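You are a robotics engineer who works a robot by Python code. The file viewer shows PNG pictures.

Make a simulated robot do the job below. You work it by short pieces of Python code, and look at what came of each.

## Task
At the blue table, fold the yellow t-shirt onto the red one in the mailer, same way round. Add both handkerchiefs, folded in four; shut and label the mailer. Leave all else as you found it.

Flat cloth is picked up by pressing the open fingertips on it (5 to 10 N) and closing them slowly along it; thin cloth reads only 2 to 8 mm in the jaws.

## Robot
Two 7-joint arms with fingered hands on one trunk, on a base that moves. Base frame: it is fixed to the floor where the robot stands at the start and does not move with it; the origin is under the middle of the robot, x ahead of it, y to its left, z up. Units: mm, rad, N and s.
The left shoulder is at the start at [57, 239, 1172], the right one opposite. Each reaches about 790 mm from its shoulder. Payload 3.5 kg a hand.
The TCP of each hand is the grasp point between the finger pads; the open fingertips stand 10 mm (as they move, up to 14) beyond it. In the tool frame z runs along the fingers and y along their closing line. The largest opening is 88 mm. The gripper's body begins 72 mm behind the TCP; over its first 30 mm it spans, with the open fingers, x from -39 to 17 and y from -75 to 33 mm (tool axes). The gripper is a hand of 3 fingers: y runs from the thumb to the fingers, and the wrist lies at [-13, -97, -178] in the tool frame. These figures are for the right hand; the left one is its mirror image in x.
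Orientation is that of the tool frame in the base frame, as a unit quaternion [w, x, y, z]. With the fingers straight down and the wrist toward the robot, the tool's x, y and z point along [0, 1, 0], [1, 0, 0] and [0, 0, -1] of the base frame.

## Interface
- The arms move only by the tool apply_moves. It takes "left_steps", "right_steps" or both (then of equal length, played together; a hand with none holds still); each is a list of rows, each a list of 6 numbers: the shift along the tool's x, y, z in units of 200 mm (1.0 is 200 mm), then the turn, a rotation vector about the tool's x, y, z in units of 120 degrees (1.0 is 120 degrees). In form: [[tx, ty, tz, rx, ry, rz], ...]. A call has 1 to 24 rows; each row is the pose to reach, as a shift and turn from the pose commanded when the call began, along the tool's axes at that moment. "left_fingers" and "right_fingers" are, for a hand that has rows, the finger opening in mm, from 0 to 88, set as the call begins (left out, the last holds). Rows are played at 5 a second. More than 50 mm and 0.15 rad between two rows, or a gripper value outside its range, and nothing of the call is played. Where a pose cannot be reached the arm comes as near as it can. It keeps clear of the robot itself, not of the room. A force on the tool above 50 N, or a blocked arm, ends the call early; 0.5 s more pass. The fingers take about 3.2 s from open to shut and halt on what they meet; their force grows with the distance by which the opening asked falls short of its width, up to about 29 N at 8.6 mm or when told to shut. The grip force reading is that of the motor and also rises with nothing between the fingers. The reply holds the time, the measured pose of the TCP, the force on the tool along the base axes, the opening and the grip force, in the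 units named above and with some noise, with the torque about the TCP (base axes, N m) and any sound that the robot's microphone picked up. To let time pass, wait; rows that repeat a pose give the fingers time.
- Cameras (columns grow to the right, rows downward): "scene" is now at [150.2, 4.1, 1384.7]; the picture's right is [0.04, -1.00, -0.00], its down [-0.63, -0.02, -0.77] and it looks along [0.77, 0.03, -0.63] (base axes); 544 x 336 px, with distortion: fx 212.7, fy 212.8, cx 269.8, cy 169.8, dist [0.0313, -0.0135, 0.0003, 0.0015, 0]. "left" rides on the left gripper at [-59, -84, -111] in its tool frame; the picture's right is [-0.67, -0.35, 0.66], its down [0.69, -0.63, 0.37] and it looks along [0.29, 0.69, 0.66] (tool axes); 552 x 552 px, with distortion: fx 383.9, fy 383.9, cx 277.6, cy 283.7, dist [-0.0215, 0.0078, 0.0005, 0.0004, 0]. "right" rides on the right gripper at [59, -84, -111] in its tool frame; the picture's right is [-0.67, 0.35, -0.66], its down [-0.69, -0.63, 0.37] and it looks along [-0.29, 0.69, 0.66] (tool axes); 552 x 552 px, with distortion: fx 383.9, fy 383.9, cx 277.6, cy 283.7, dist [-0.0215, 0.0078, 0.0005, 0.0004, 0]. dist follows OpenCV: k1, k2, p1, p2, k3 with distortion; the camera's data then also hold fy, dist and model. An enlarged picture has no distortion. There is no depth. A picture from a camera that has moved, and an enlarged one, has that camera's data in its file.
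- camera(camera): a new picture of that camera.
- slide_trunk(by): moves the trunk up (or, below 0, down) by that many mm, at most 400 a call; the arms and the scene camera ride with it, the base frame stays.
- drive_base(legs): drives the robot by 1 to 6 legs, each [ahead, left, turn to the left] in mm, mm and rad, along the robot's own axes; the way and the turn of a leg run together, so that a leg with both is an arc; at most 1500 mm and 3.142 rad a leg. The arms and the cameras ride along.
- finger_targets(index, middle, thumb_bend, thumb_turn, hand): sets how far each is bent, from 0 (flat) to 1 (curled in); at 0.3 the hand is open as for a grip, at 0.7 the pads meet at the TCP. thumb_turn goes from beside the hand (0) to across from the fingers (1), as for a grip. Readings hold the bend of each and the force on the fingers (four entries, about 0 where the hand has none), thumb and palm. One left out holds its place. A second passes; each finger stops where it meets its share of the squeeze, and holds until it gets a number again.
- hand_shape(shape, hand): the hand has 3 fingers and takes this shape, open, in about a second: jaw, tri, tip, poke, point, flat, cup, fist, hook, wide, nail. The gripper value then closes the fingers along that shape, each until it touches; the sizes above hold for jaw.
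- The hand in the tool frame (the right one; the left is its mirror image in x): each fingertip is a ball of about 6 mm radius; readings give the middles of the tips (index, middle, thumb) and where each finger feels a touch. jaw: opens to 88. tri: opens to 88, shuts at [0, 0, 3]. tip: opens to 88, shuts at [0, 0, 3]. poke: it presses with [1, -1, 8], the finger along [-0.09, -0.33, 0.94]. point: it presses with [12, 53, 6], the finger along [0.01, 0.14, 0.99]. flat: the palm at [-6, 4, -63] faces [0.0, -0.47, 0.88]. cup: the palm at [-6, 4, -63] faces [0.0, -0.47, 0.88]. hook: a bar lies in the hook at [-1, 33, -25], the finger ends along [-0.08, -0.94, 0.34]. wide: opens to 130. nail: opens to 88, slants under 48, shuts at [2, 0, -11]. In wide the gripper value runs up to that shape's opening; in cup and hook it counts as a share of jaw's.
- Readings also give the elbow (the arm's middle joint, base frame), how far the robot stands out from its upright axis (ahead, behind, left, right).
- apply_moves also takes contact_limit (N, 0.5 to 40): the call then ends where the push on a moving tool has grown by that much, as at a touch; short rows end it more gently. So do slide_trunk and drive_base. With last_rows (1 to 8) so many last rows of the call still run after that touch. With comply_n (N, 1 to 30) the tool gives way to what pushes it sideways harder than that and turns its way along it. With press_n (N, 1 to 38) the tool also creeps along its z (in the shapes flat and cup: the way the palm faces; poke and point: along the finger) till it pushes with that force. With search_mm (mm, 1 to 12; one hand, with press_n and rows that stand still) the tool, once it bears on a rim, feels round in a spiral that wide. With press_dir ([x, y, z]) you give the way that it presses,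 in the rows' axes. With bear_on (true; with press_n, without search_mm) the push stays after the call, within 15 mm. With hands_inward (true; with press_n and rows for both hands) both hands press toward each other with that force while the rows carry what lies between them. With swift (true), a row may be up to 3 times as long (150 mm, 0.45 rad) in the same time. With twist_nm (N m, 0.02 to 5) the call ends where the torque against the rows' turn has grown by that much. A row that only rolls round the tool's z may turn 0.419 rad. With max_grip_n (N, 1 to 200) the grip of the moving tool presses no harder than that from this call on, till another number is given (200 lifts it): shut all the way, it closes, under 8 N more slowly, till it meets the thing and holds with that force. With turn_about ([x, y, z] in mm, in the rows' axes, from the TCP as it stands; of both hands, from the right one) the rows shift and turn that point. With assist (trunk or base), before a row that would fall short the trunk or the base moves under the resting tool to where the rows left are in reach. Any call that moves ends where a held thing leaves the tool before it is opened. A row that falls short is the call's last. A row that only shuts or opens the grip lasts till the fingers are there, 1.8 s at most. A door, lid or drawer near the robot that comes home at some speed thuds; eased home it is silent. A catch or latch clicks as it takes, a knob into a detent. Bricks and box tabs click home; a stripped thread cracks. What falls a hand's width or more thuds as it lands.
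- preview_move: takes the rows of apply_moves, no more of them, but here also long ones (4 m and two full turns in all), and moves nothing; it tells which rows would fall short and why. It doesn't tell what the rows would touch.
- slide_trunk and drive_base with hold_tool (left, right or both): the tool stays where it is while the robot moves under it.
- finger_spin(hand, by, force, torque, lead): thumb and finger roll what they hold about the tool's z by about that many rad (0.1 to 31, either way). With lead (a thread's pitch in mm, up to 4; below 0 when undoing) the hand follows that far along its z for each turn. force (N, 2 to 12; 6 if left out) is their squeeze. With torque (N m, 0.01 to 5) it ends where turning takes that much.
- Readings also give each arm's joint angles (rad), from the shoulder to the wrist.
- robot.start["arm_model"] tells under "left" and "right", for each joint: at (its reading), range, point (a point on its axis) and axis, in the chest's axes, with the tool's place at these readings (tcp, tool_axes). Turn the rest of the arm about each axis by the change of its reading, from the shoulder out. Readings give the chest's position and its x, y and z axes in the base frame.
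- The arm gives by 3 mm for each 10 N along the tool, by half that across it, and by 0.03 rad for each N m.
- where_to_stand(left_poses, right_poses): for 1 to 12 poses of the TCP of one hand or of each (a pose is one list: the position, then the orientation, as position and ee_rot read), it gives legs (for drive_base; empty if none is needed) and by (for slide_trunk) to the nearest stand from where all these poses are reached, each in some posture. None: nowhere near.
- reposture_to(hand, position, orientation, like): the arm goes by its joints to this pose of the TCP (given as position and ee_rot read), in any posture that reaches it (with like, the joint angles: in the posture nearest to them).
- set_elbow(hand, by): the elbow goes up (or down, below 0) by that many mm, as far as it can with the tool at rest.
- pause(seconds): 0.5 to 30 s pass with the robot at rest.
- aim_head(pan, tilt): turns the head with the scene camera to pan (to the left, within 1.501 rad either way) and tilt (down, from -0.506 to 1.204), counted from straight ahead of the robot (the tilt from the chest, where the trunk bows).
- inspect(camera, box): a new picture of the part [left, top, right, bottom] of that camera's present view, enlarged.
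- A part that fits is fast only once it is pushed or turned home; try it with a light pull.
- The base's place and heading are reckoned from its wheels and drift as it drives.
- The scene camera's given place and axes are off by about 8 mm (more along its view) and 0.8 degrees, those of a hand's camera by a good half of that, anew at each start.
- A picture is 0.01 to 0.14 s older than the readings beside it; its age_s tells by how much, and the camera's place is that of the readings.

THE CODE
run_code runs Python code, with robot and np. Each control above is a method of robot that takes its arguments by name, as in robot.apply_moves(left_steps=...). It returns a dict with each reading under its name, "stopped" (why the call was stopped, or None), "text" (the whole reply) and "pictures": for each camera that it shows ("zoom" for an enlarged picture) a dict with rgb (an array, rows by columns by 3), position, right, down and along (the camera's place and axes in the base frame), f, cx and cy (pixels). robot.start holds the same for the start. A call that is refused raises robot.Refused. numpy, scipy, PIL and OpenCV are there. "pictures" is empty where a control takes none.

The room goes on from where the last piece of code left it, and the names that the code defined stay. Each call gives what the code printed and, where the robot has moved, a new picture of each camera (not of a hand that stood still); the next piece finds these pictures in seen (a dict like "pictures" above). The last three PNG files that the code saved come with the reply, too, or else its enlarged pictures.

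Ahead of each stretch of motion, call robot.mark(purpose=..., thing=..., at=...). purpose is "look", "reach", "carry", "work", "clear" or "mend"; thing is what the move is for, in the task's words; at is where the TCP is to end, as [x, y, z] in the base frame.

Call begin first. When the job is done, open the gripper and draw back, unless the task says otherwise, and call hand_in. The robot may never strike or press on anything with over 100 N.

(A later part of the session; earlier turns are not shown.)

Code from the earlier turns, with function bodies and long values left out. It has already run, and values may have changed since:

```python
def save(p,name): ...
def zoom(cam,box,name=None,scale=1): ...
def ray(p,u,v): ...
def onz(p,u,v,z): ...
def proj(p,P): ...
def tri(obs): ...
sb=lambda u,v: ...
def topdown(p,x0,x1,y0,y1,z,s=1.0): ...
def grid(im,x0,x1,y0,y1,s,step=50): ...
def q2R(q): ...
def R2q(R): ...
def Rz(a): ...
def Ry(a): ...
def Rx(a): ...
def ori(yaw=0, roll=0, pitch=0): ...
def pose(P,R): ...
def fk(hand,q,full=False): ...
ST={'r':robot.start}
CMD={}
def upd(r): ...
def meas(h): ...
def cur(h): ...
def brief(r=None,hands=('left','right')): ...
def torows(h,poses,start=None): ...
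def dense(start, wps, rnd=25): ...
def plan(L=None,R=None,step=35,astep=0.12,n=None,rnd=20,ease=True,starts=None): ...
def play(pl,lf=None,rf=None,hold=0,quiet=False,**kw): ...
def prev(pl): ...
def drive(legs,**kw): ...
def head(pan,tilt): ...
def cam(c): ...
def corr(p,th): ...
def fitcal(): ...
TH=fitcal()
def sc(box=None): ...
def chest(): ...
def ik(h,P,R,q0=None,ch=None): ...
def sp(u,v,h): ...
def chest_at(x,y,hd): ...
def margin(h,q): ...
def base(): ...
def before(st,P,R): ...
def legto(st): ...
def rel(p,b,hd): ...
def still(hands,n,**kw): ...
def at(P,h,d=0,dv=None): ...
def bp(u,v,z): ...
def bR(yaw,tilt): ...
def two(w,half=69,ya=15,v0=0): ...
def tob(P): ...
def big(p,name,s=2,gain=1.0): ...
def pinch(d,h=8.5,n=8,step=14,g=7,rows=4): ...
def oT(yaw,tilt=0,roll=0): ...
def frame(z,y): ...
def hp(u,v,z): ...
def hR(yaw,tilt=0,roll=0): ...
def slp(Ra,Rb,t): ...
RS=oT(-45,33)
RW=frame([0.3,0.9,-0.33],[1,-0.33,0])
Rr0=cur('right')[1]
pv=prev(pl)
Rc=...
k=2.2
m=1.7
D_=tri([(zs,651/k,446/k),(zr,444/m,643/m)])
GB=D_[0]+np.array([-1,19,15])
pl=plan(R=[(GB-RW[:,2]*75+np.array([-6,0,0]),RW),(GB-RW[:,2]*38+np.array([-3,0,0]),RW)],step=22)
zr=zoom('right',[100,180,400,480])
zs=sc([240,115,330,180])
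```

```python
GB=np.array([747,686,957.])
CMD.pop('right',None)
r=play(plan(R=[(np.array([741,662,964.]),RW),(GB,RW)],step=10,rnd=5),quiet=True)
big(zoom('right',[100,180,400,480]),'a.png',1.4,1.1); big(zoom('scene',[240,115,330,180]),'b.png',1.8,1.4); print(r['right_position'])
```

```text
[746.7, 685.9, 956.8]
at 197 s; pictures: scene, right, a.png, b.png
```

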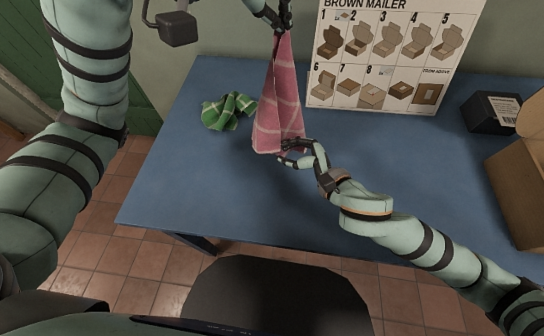

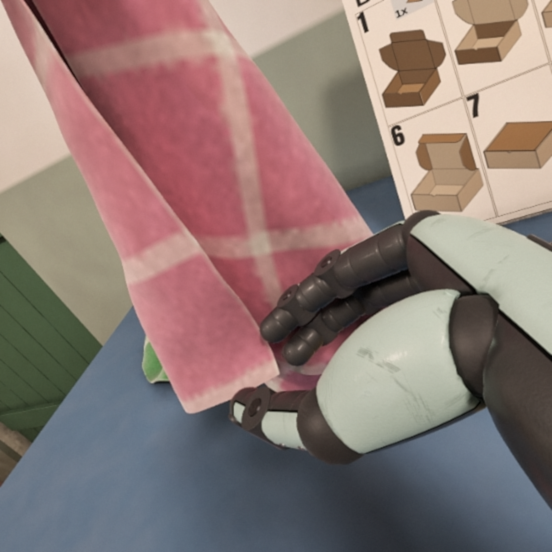

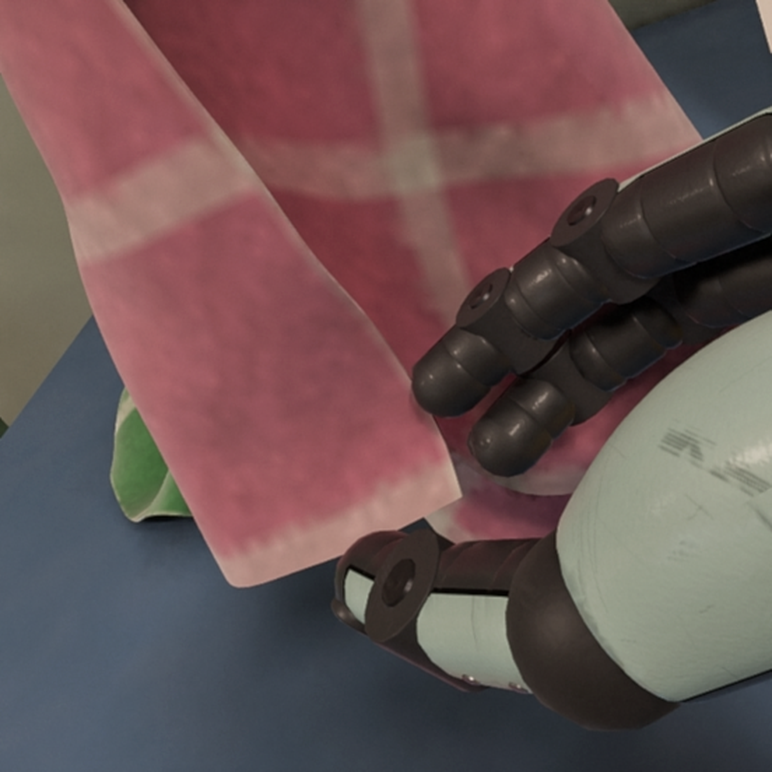

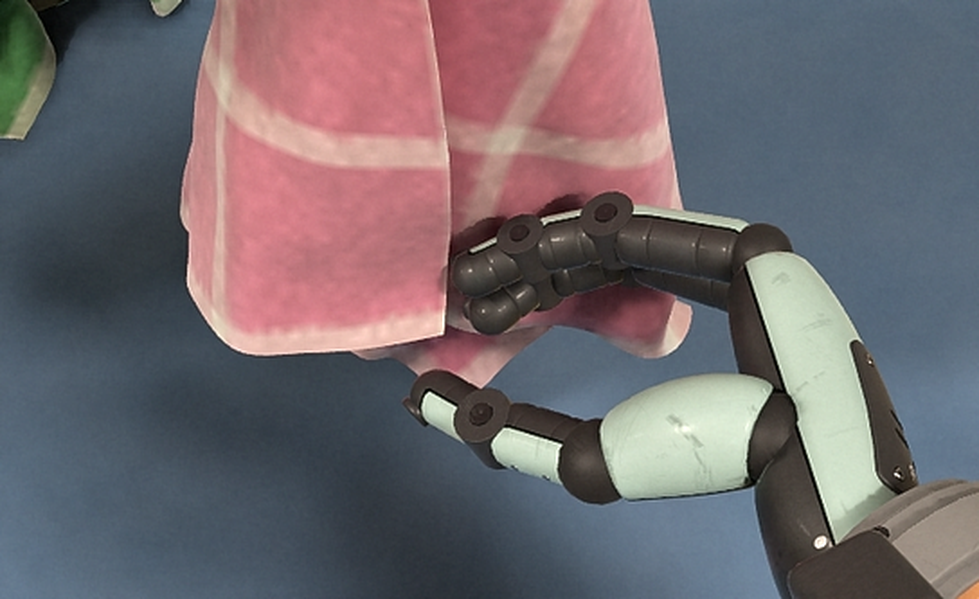

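```python
zr=zoom('right',[100,180,400,480]); zs=sc([240,115,330,180]); k=1.8;m=1.4
P,R=meas('right'); tips=(R@np.array(ST['r']['right_fingertips']).T).T+P; print(tips); print(proj(zs,tips)*k)
for n,a,b in (('D',(444,334),(461,495)),('edge',(447,153),(252,170)),('behind',(500,143),(415,172)),('flap bottom',(232,352),(235,586))):
    X=tri([(zs,a[0]/k,a[1]/k),(zr,b[0]/m,b[1]/m)]); print(n,X,R.T@(X[0]-P))
```

```text
[[763.8 685.2 960.7]
 [762.4 680.5 946. ]
 [731.7 693.1 955.9]]
[[457.6 264.8]
 [474.4 304.5]
 [423.  385.7]]
D (array([754.8, 688.7, 941.3]), [1.7, 1.7]) [-12.9   6.7  10. ]
edge (array([ 759.1,  690.6, 1006. ]), [2.1, 2.1]) [49.2 10.3 -8.2]
behind (array([778.7, 677.1, 987.4]), [1.2, 1.2]) [29.5 33.1 -8.4]
flap bottom (array([757.7, 742. , 929.5]), [0.3, 0.3]) [-7.1 -7.5 62.5]
at 197 s; pictures: 265_zoom.png, 266_zoom.png
```

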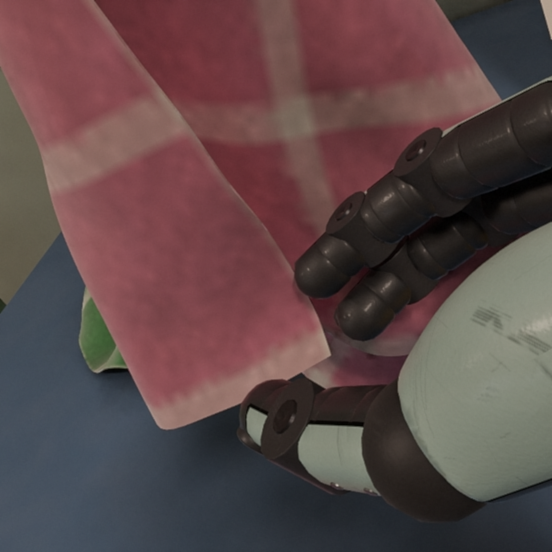

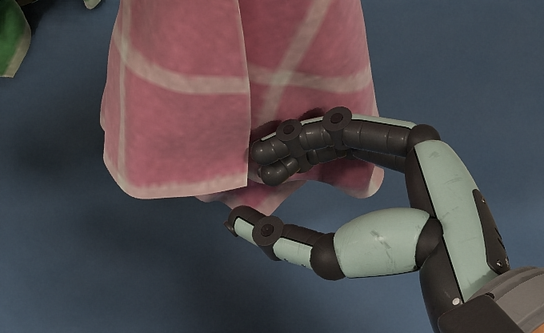

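```python
P,R=cur('right'); GB=P+R@np.array([2,-4,19.])
r=play(plan(R=[(GB,RW)],n=3,ease=False),quiet=True)
zr=zoom('right',[100,180,400,480]); zs=sc([240,115,330,180]); big(zr,'a.png',1.4,1.1); big(zs,'b.png',1.8,1.4); print(r['right_position'])
```

```text
[748.9, 705.1, 952.6]
at 198 s; pictures: scene, right, a.png, b.png
```

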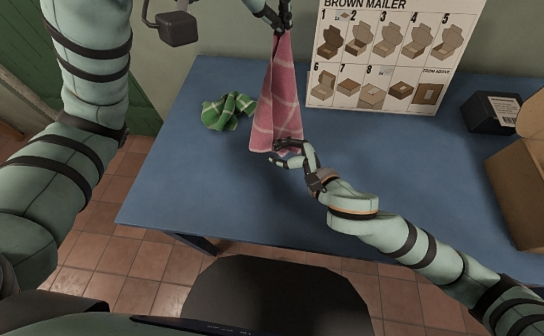

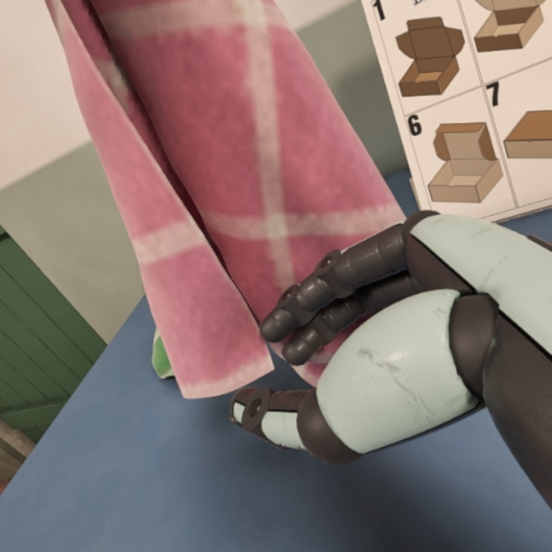

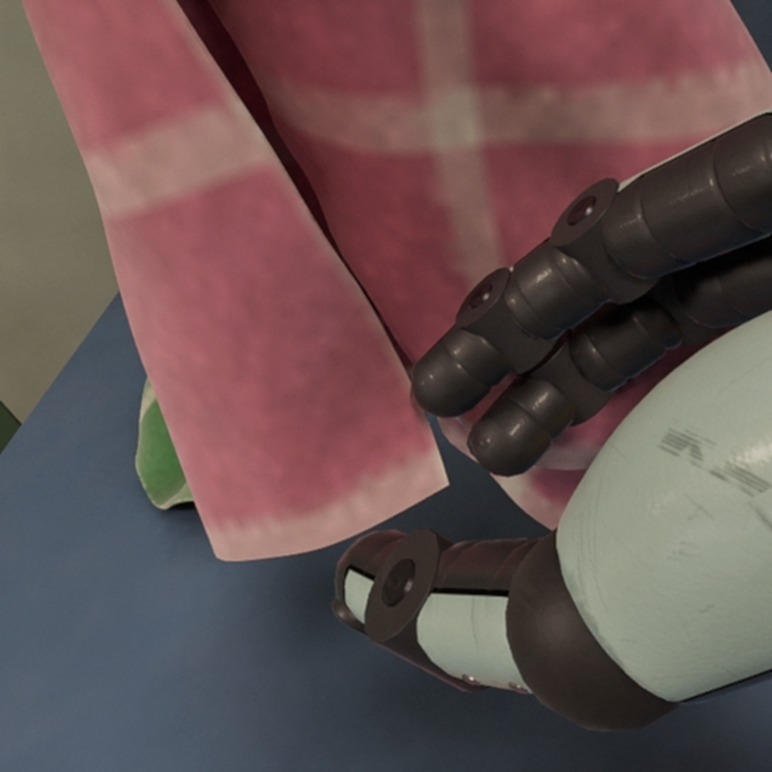

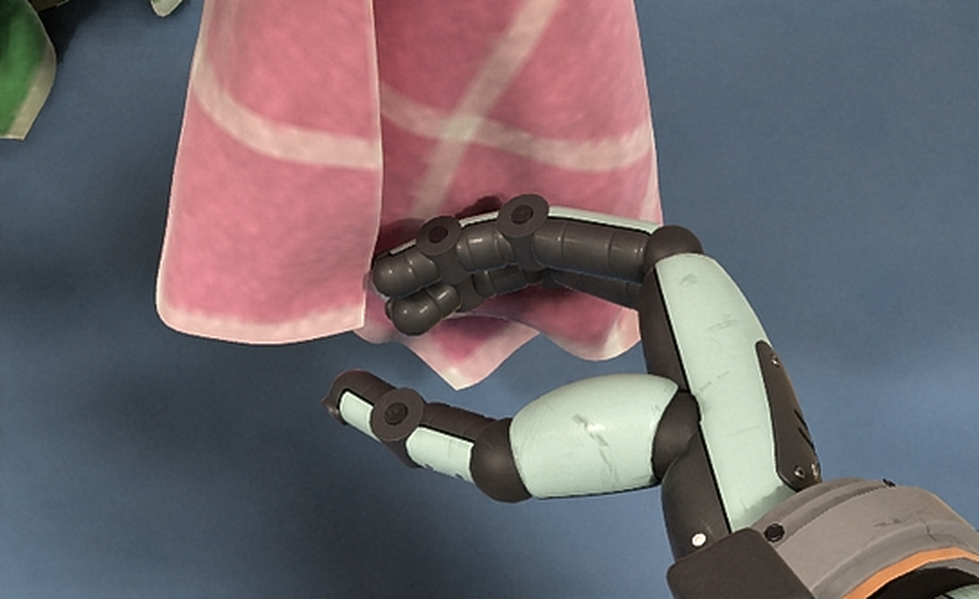

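```python
P,R=cur('right'); GB=P+np.array([0,0,-12.])+R[:,1]*5-R[:,2]*3
robot.mark(purpose='mend',thing='pink handkerchief',at=list(GB))
r=play(plan(R=[(GB,RW)],n=3,ease=False),quiet=True,hold=1)
zr=zoom('right',[100,180,400,480]); zs=sc([240,115,330,180]); big(zr,'a.png',1.4,1.1); big(zs,'b.png',1.8,1.4); print(r['right_position'])
```

```text
[752.9, 701.0, 941.2]
at 199 s; pictures: scene, right, a.png, b.png
```

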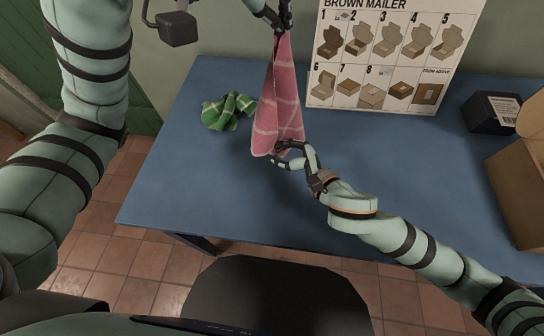

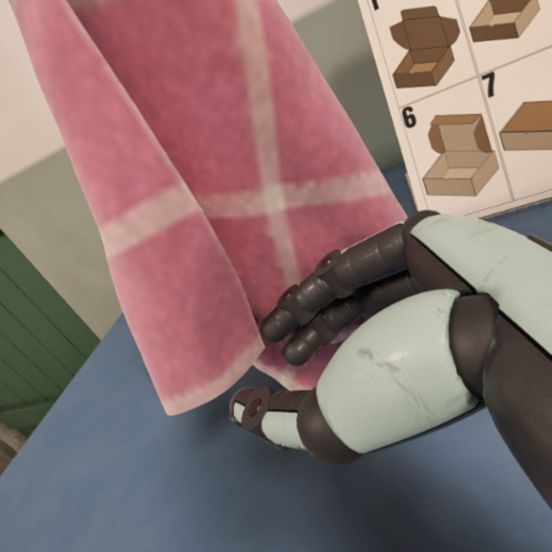

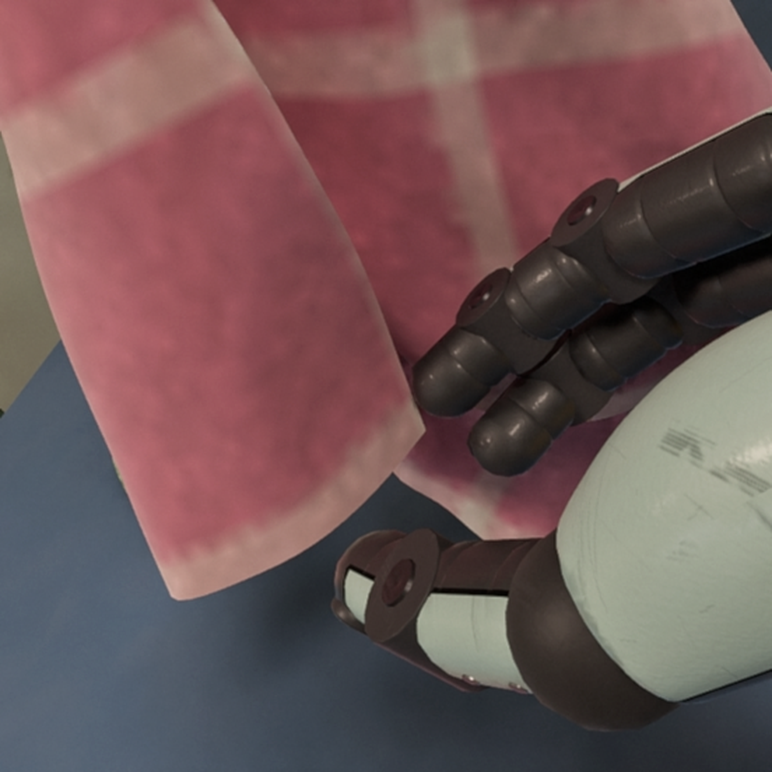

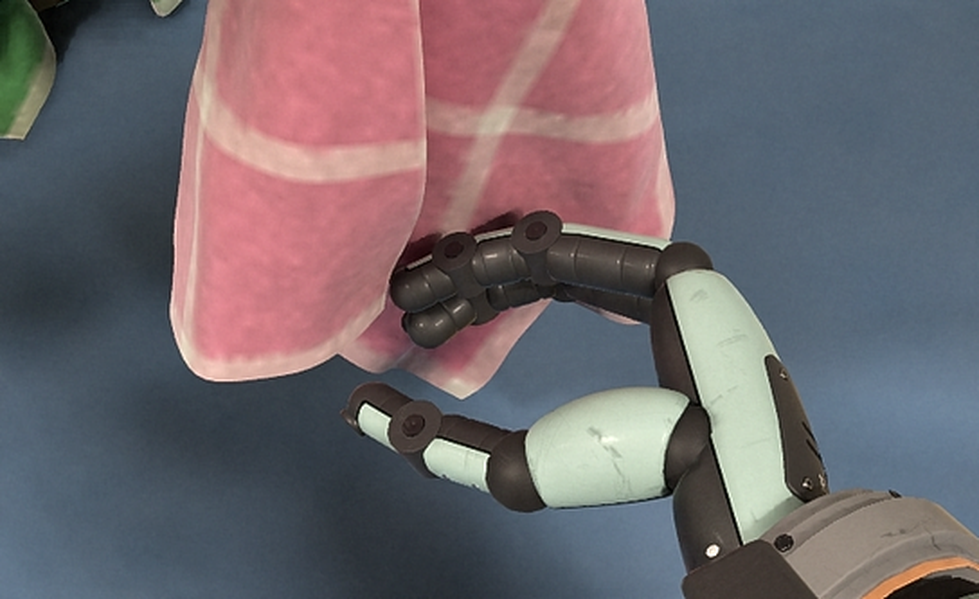

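```python
P,R=cur('right'); GB=P+np.array([-2,0,-11.])
r=play(plan(R=[(GB,RW)],n=2,ease=False),quiet=True,hold=2)
zr=zoom('right',[100,180,400,480]); zs=sc([240,115,330,180]); big(zr,'a.png',1.4,1.1); big(zs,'b.png',1.8,1.4); print(r['right_position'])
```

```text
[750.8, 700.6, 930.4]
at 200 s; pictures: scene, right, a.png, b.png
```

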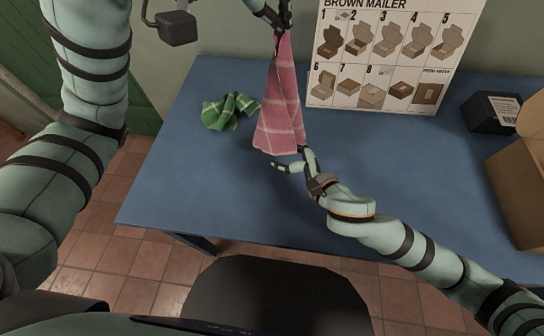

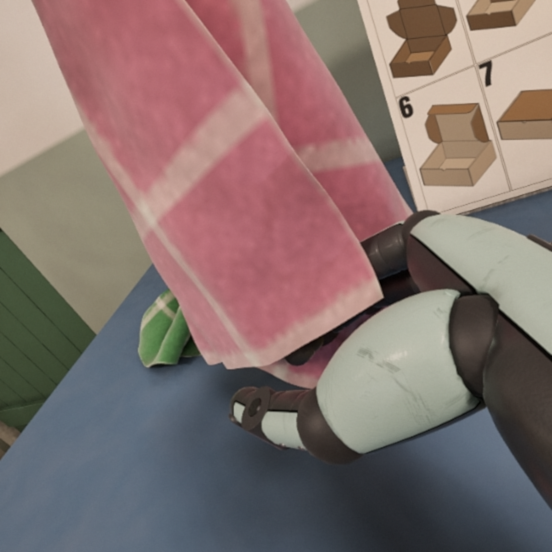

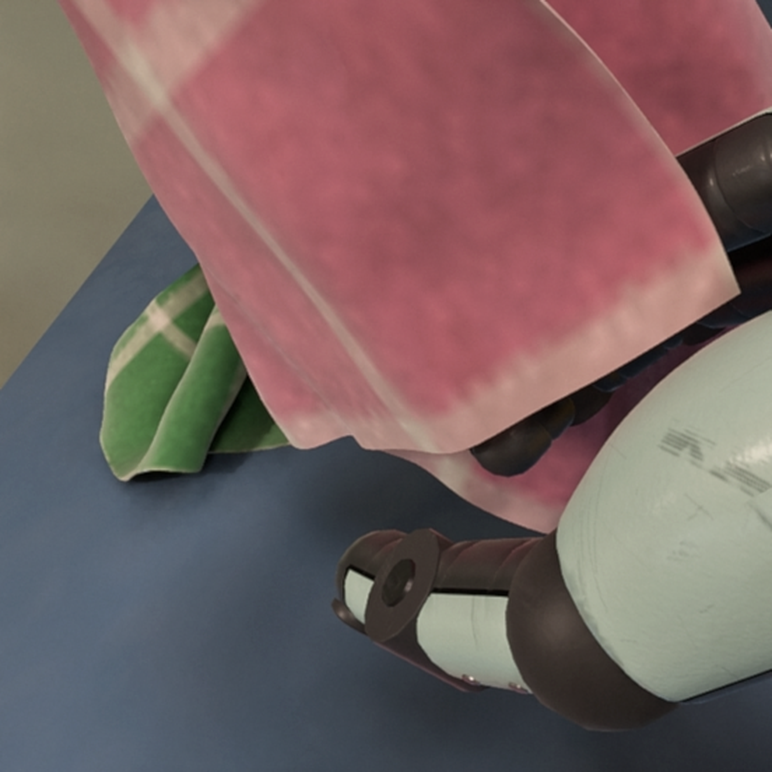

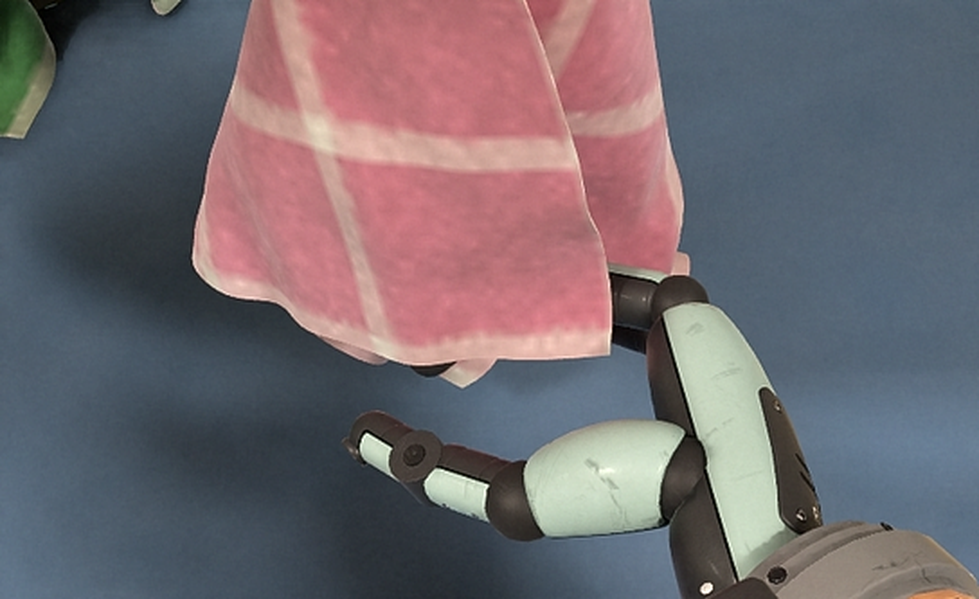

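```python
k=1.8;m=1.4
D_=tri([(zs,609/k,354/k),(zr,740/m,293/m)]); E_=tri([(zs,385/k,352/k),(zr,425/m,448/m)]); print(D_,E_,tri([(zs,572/k,153/k),(seen['right'],262,103)]))
e=(E_[0]-D_[0]); e/=np.linalg.norm(e)
GB=D_[0]+e*17+np.array([0,0,19.])-RW[:,2]*3; print(GB)
robot.mark(purpose='reach',thing='pink handkerchief',at=list(GB))
r=play(plan(R=[(GB+np.array([1,10,-6]),RW),(GB,RW)],step=10,rnd=5),quiet=True,hold=1)
zr=zoom('right',[100,180,400,480]); zs=sc([240,115,330,180]); big(zr,'a.png',1.4,1.1); big(zs,'b.png',1.8,1.4); print(r['right_position'])
```

```text
(array([747.5, 649.2, 945.4]), [1.8, 1.8]) (array([757.9, 703.8, 927.5]), [1.8, 1.8]) (array([ 755.7,  663.4, 1012. ]), [1.3, 1.3])
[749.7 662.4 960.2]
[749.4, 662.3, 960.4]
at 202 s; pictures: scene, right, a.png, b.png
```

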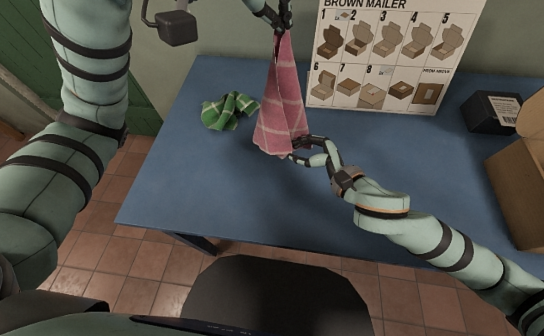

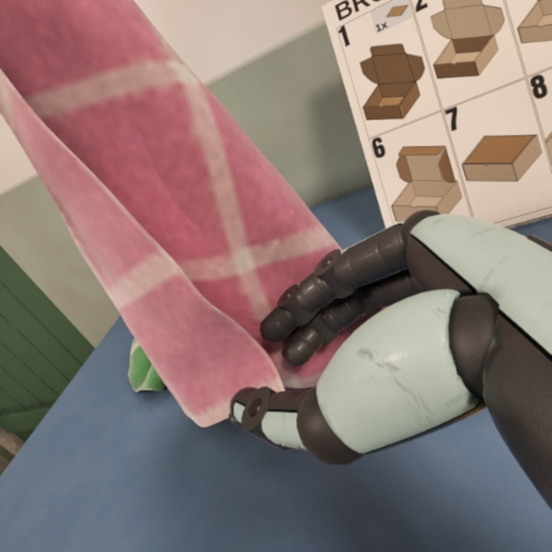

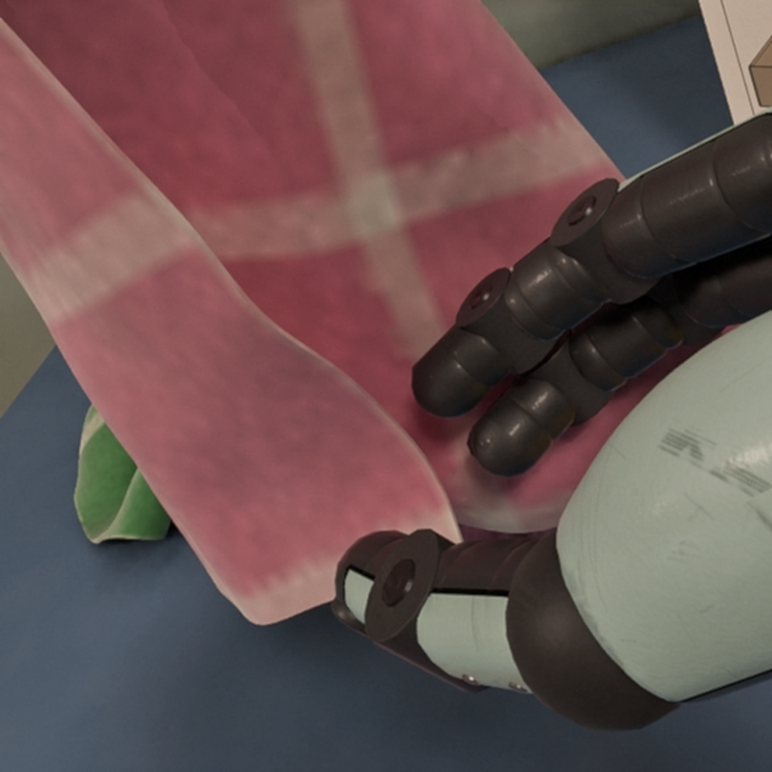

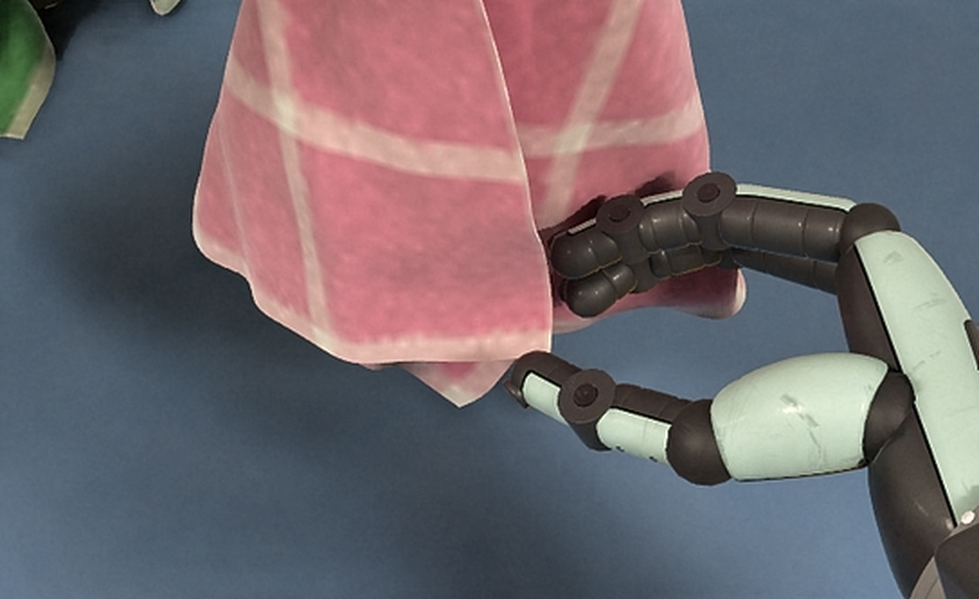

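```python
GB=np.array([750,685,958.])
r=play(plan(R=[(GB,RW)],n=3,ease=False),quiet=True,hold=1)
zr=zoom('right',[100,180,400,480]); zs=sc([240,115,330,180]); big(zr,'a.png',1.3,1.1); big(zs,'b.png',1.6,1.4); print(r['right_position'])
```

```text
[749.8, 685.3, 958.0]
at 205 s; pictures: scene, right, a.png, b.png
```

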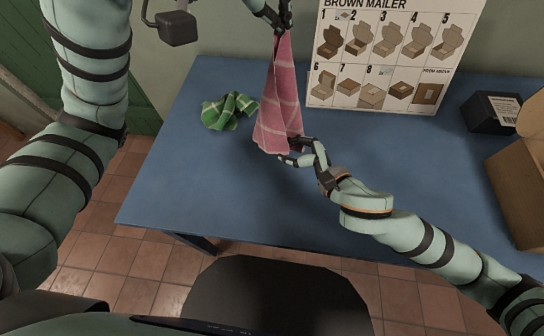

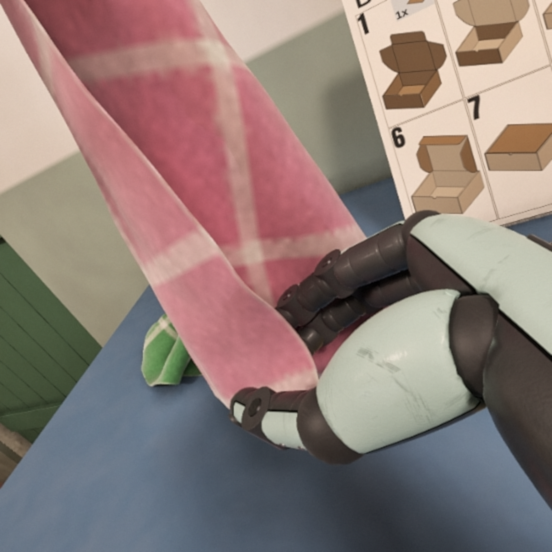

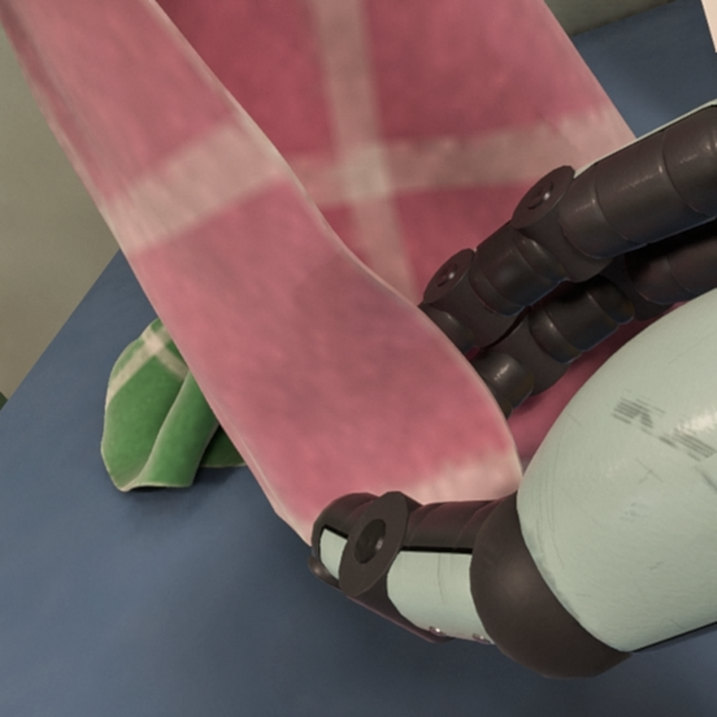

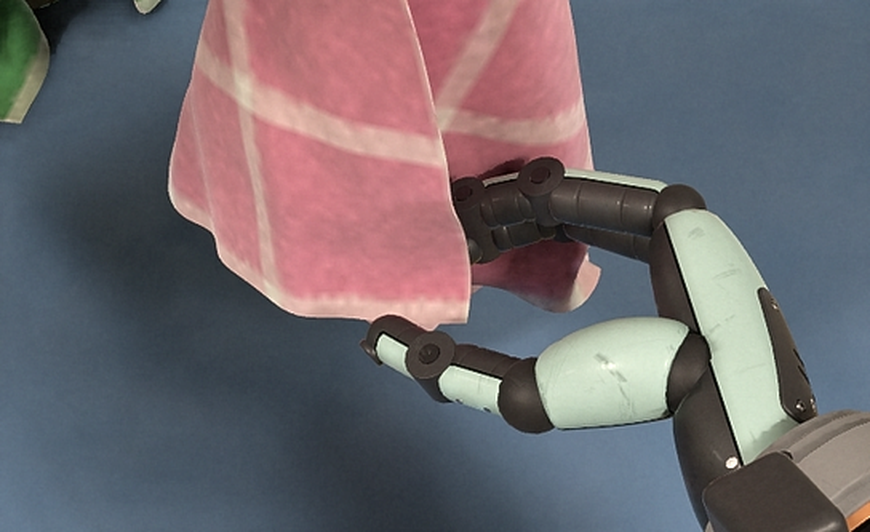

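```python
r=still(('right',),3,right_fingers=0,max_grip_n=7.5); print(r['right_fingertips'])
big(zoom('right',[100,180,400,480]),'a.png',1.3,1.1)
HO=np.array([775,660,0.])
RLn=hR(-90,20); RRn=hR(90,15)
L0,R0_=cur('left'),cur('right')
Lm=np.array([715,740,1165.]); Rm=np.array([840,700,1000.]); print(np.linalg.norm(Lm-Rm))
robot.mark(purpose='work',thing='pink handkerchief',at=list(hp(120,100,1080)))
pl=plan(L=[(Lm,slp(L0[1],RLn,0.55)),(hp(-120,100,1080),RLn)],R=[(Rm,slp(R0_[1],RRn,0.55)),(hp(120,100,1080),RRn)],step=18,astep=0.09,rnd=25)
print([round(float(np.linalg.norm(a[0]-b[0]))) for a,b in zip(pl['left'],pl['right'])])
pv=prev(pl)
```

```text
t 207.5 stopped: None base [348.7, 702.7, -0.11]
  right [749.7, 685.0, 958.0] F [1.1, 2.5, 1.2] gap 0.0 grip 7.4 elbow [477.0, 304.0, 932.0] ff [0.1, 0.0, 0.1, 0.0, 0.1, 0.1]
  > right joints allow a turn about the tool's z of: [1.047, -5.236]
[[4.4, 4.3, 3.8], [-10.3, 1.6, 5.2], [-0.1, -5.6, 4.6]]
210.83168642308016
[237, 230, 224, 219, 214, 210, 207, 205, 204, 203, 204, 205, 207, 207, 205, 202, 200, 200, 201, 203, 208, 213, 220, 228, 236, 240]
preview: left hand would fall short: row 19, 20, 21, 22, 23, 24 (row 19: joint 4 at its end (1 is at the shoulder); short by 7.0 mm and 0.017 rad; another posture of the arm reaches the last pose; with assist the robot looks for a place from which the rows are in reach)
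left fingertips at the last pose, as now bent (base frame): [[662.0, 773.0, 1075.0], [677.0, 772.0, 1078.0], [668.0, 780.0, 1076.0]]
right fingertips at the last pose, as now bent (base frame): [[901.0, 752.0, 1075.0], [915.0, 749.0, 1078.0], [905.0, 742.0, 1076.0]]
at 208 s; pictures: scene, right, a.png
```

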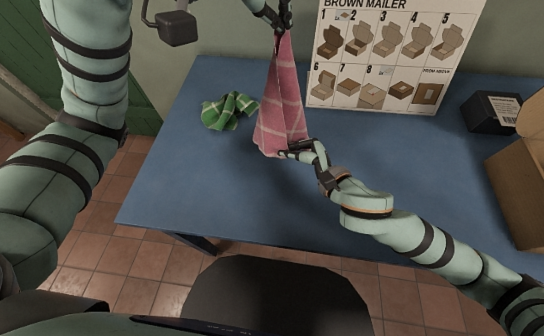

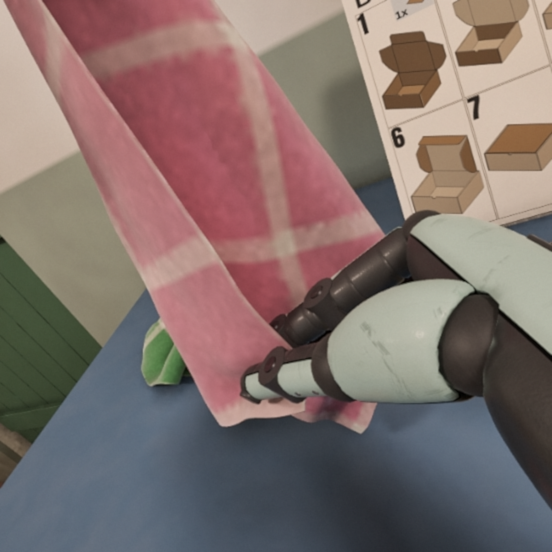

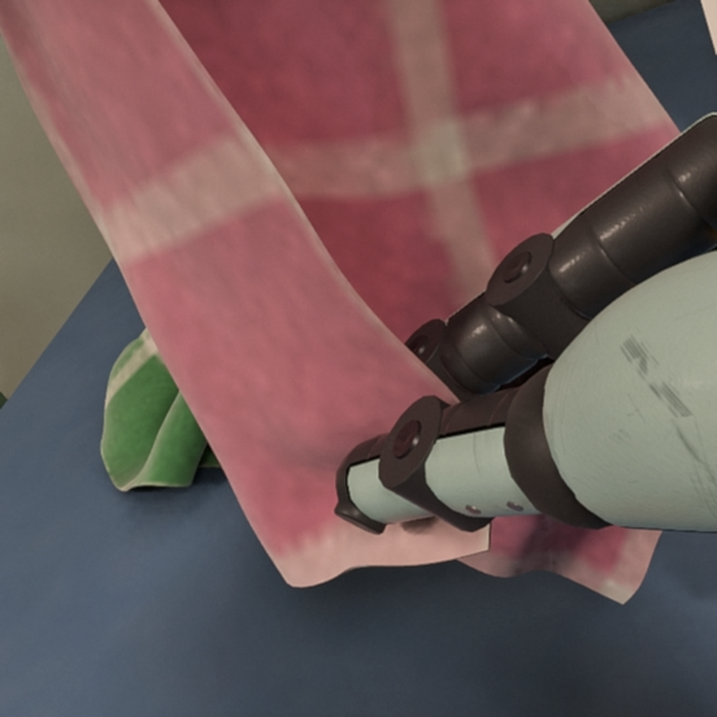

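```python
HO=np.array([792,658,0.])
RLn=hR(-90,12); RRn=hR(90,17)
Lm=np.array([725,715,1165.]); Rm=np.array([845,685,1000.])
pl=plan(L=[(Lm,slp(L0[1],RLn,0.55)),(hp(-120,65,1078),RLn)],R=[(Rm,slp(R0_[1],RRn,0.55)),(hp(120,65,1078),RRn)],step=18,astep=0.1,rnd=25)
print([round(float(np.linalg.norm(a[0]-b[0]))) for a,b in zip(pl['left'],pl['right'])])
pv=prev(pl)
if 'every row' in pv['text']:
    r=play(pl,hold=2); print(r['left_fingertips'],r['right_fingertips'])
    zs=sc([170,40,370,230]); big(zs,'b.png',2.2,1.4)
```

```text
[236, 229, 223, 217, 212, 208, 205, 203, 201, 201, 202, 203, 202, 200, 197, 196, 196, 199, 203, 209, 217, 227, 236, 240]
preview: every row is in reach
left fingertips at the last pose, as now bent (base frame): [[675.0, 737.0, 1074.0], [690.0, 735.0, 1075.0], [681.0, 743.0, 1074.0]]
right fingertips at the last pose, as now bent (base frame): [[914.0, 715.0, 1073.0], [929.0, 712.0, 1077.0], [918.0, 705.0, 1075.0]]
t 214.0 stopped: None base [348.7, 702.7, -0.11]
  left [680.4, 737.2, 1078.7] F [3.4, -1.6, 0.5] gap 0.0 grip 7.7 elbow [694.0, 1051.0, 1068.0] ff [0.1, 0.0, 0.0, 0.1, 0.0, 0.1]
  right [918.2, 711.9, 1078.3] F [-1.3, 0.8, 1.2] gap 0.0 grip 7.6 elbow [636.0, 488.0, 1370.0] ff [0.0, 0.0, 0.0, 0.0, 0.0, 0.1]
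  > left joints allow a turn about the tool's z of: [1.396, -0.175]
  > right joints allow a turn about the tool's z of: [0.873, -0.873]
[[-5.9, -0.3, 2.3], [9.1, 0.2, 5.4], [0.6, -5.8, 2.5]] [[4.4, 4.3, 3.8], [-10.3, 1.6, 5.2], [-2.2, -5.0, 3.8]]
at 214 s; pictures: scene, right, left, b.png
```

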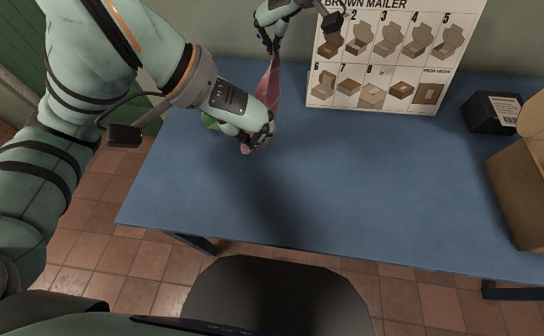

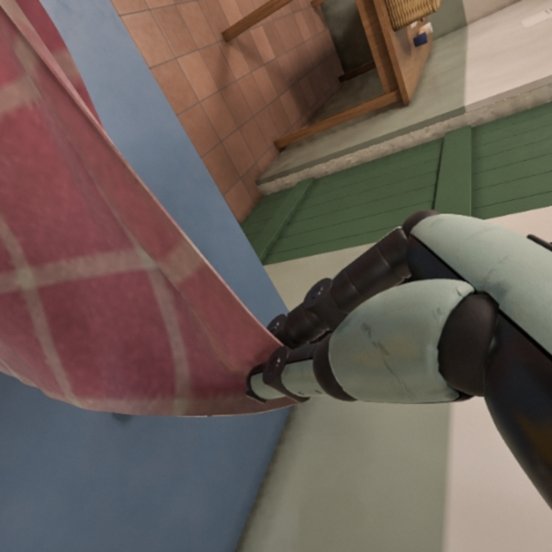

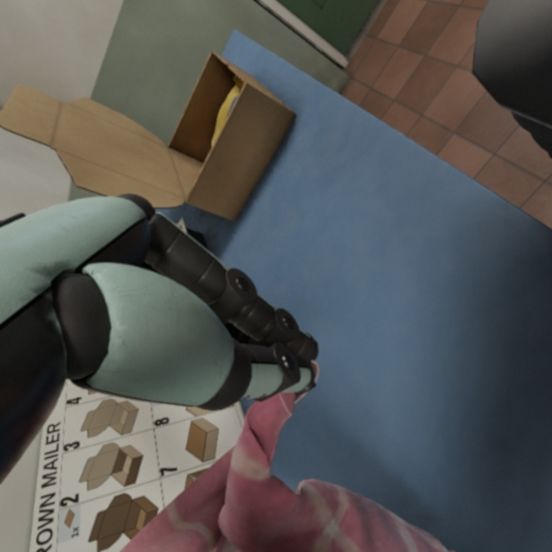

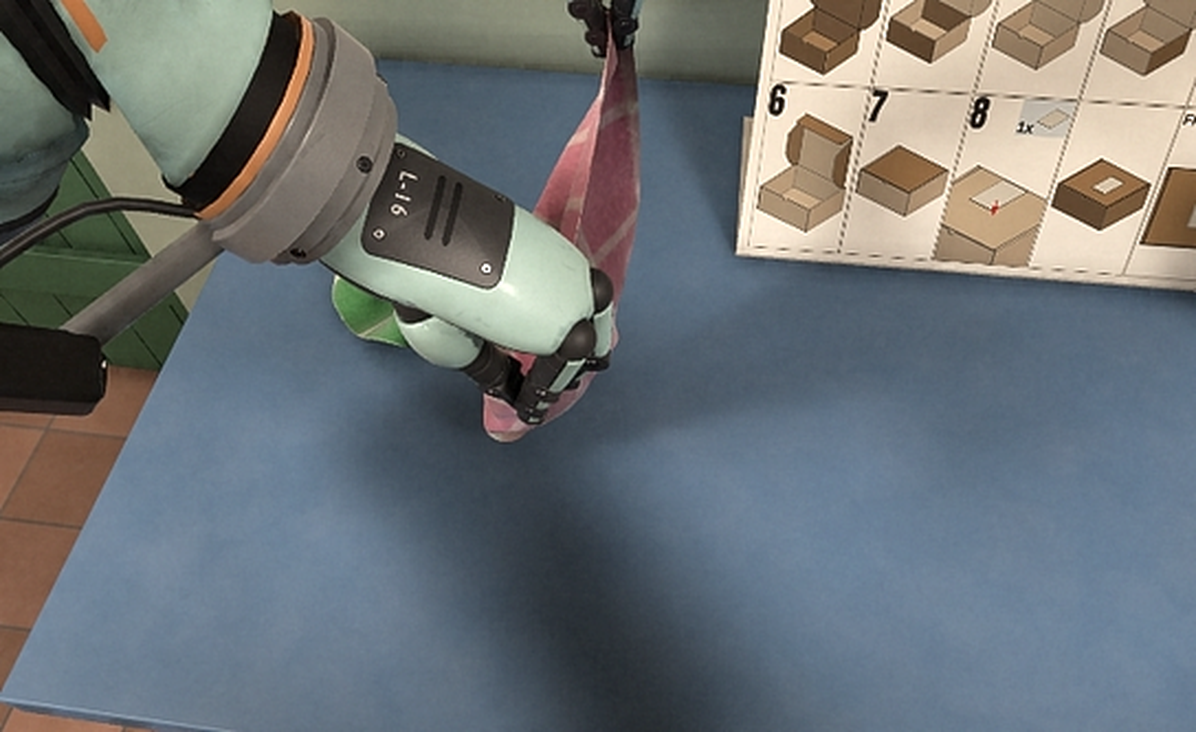

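```python
big(zoom('left',[100,330,460,552]),'a.png',2.2,1.5)
big(zoom('right',[0,0,330,440]),'b.png',1.9,1.3)
big(zoom('scene',[225,30,305,165]),'c.png',2.2,1.4)
```

```text
at 215 s; pictures: a.png, b.png, c.png
```

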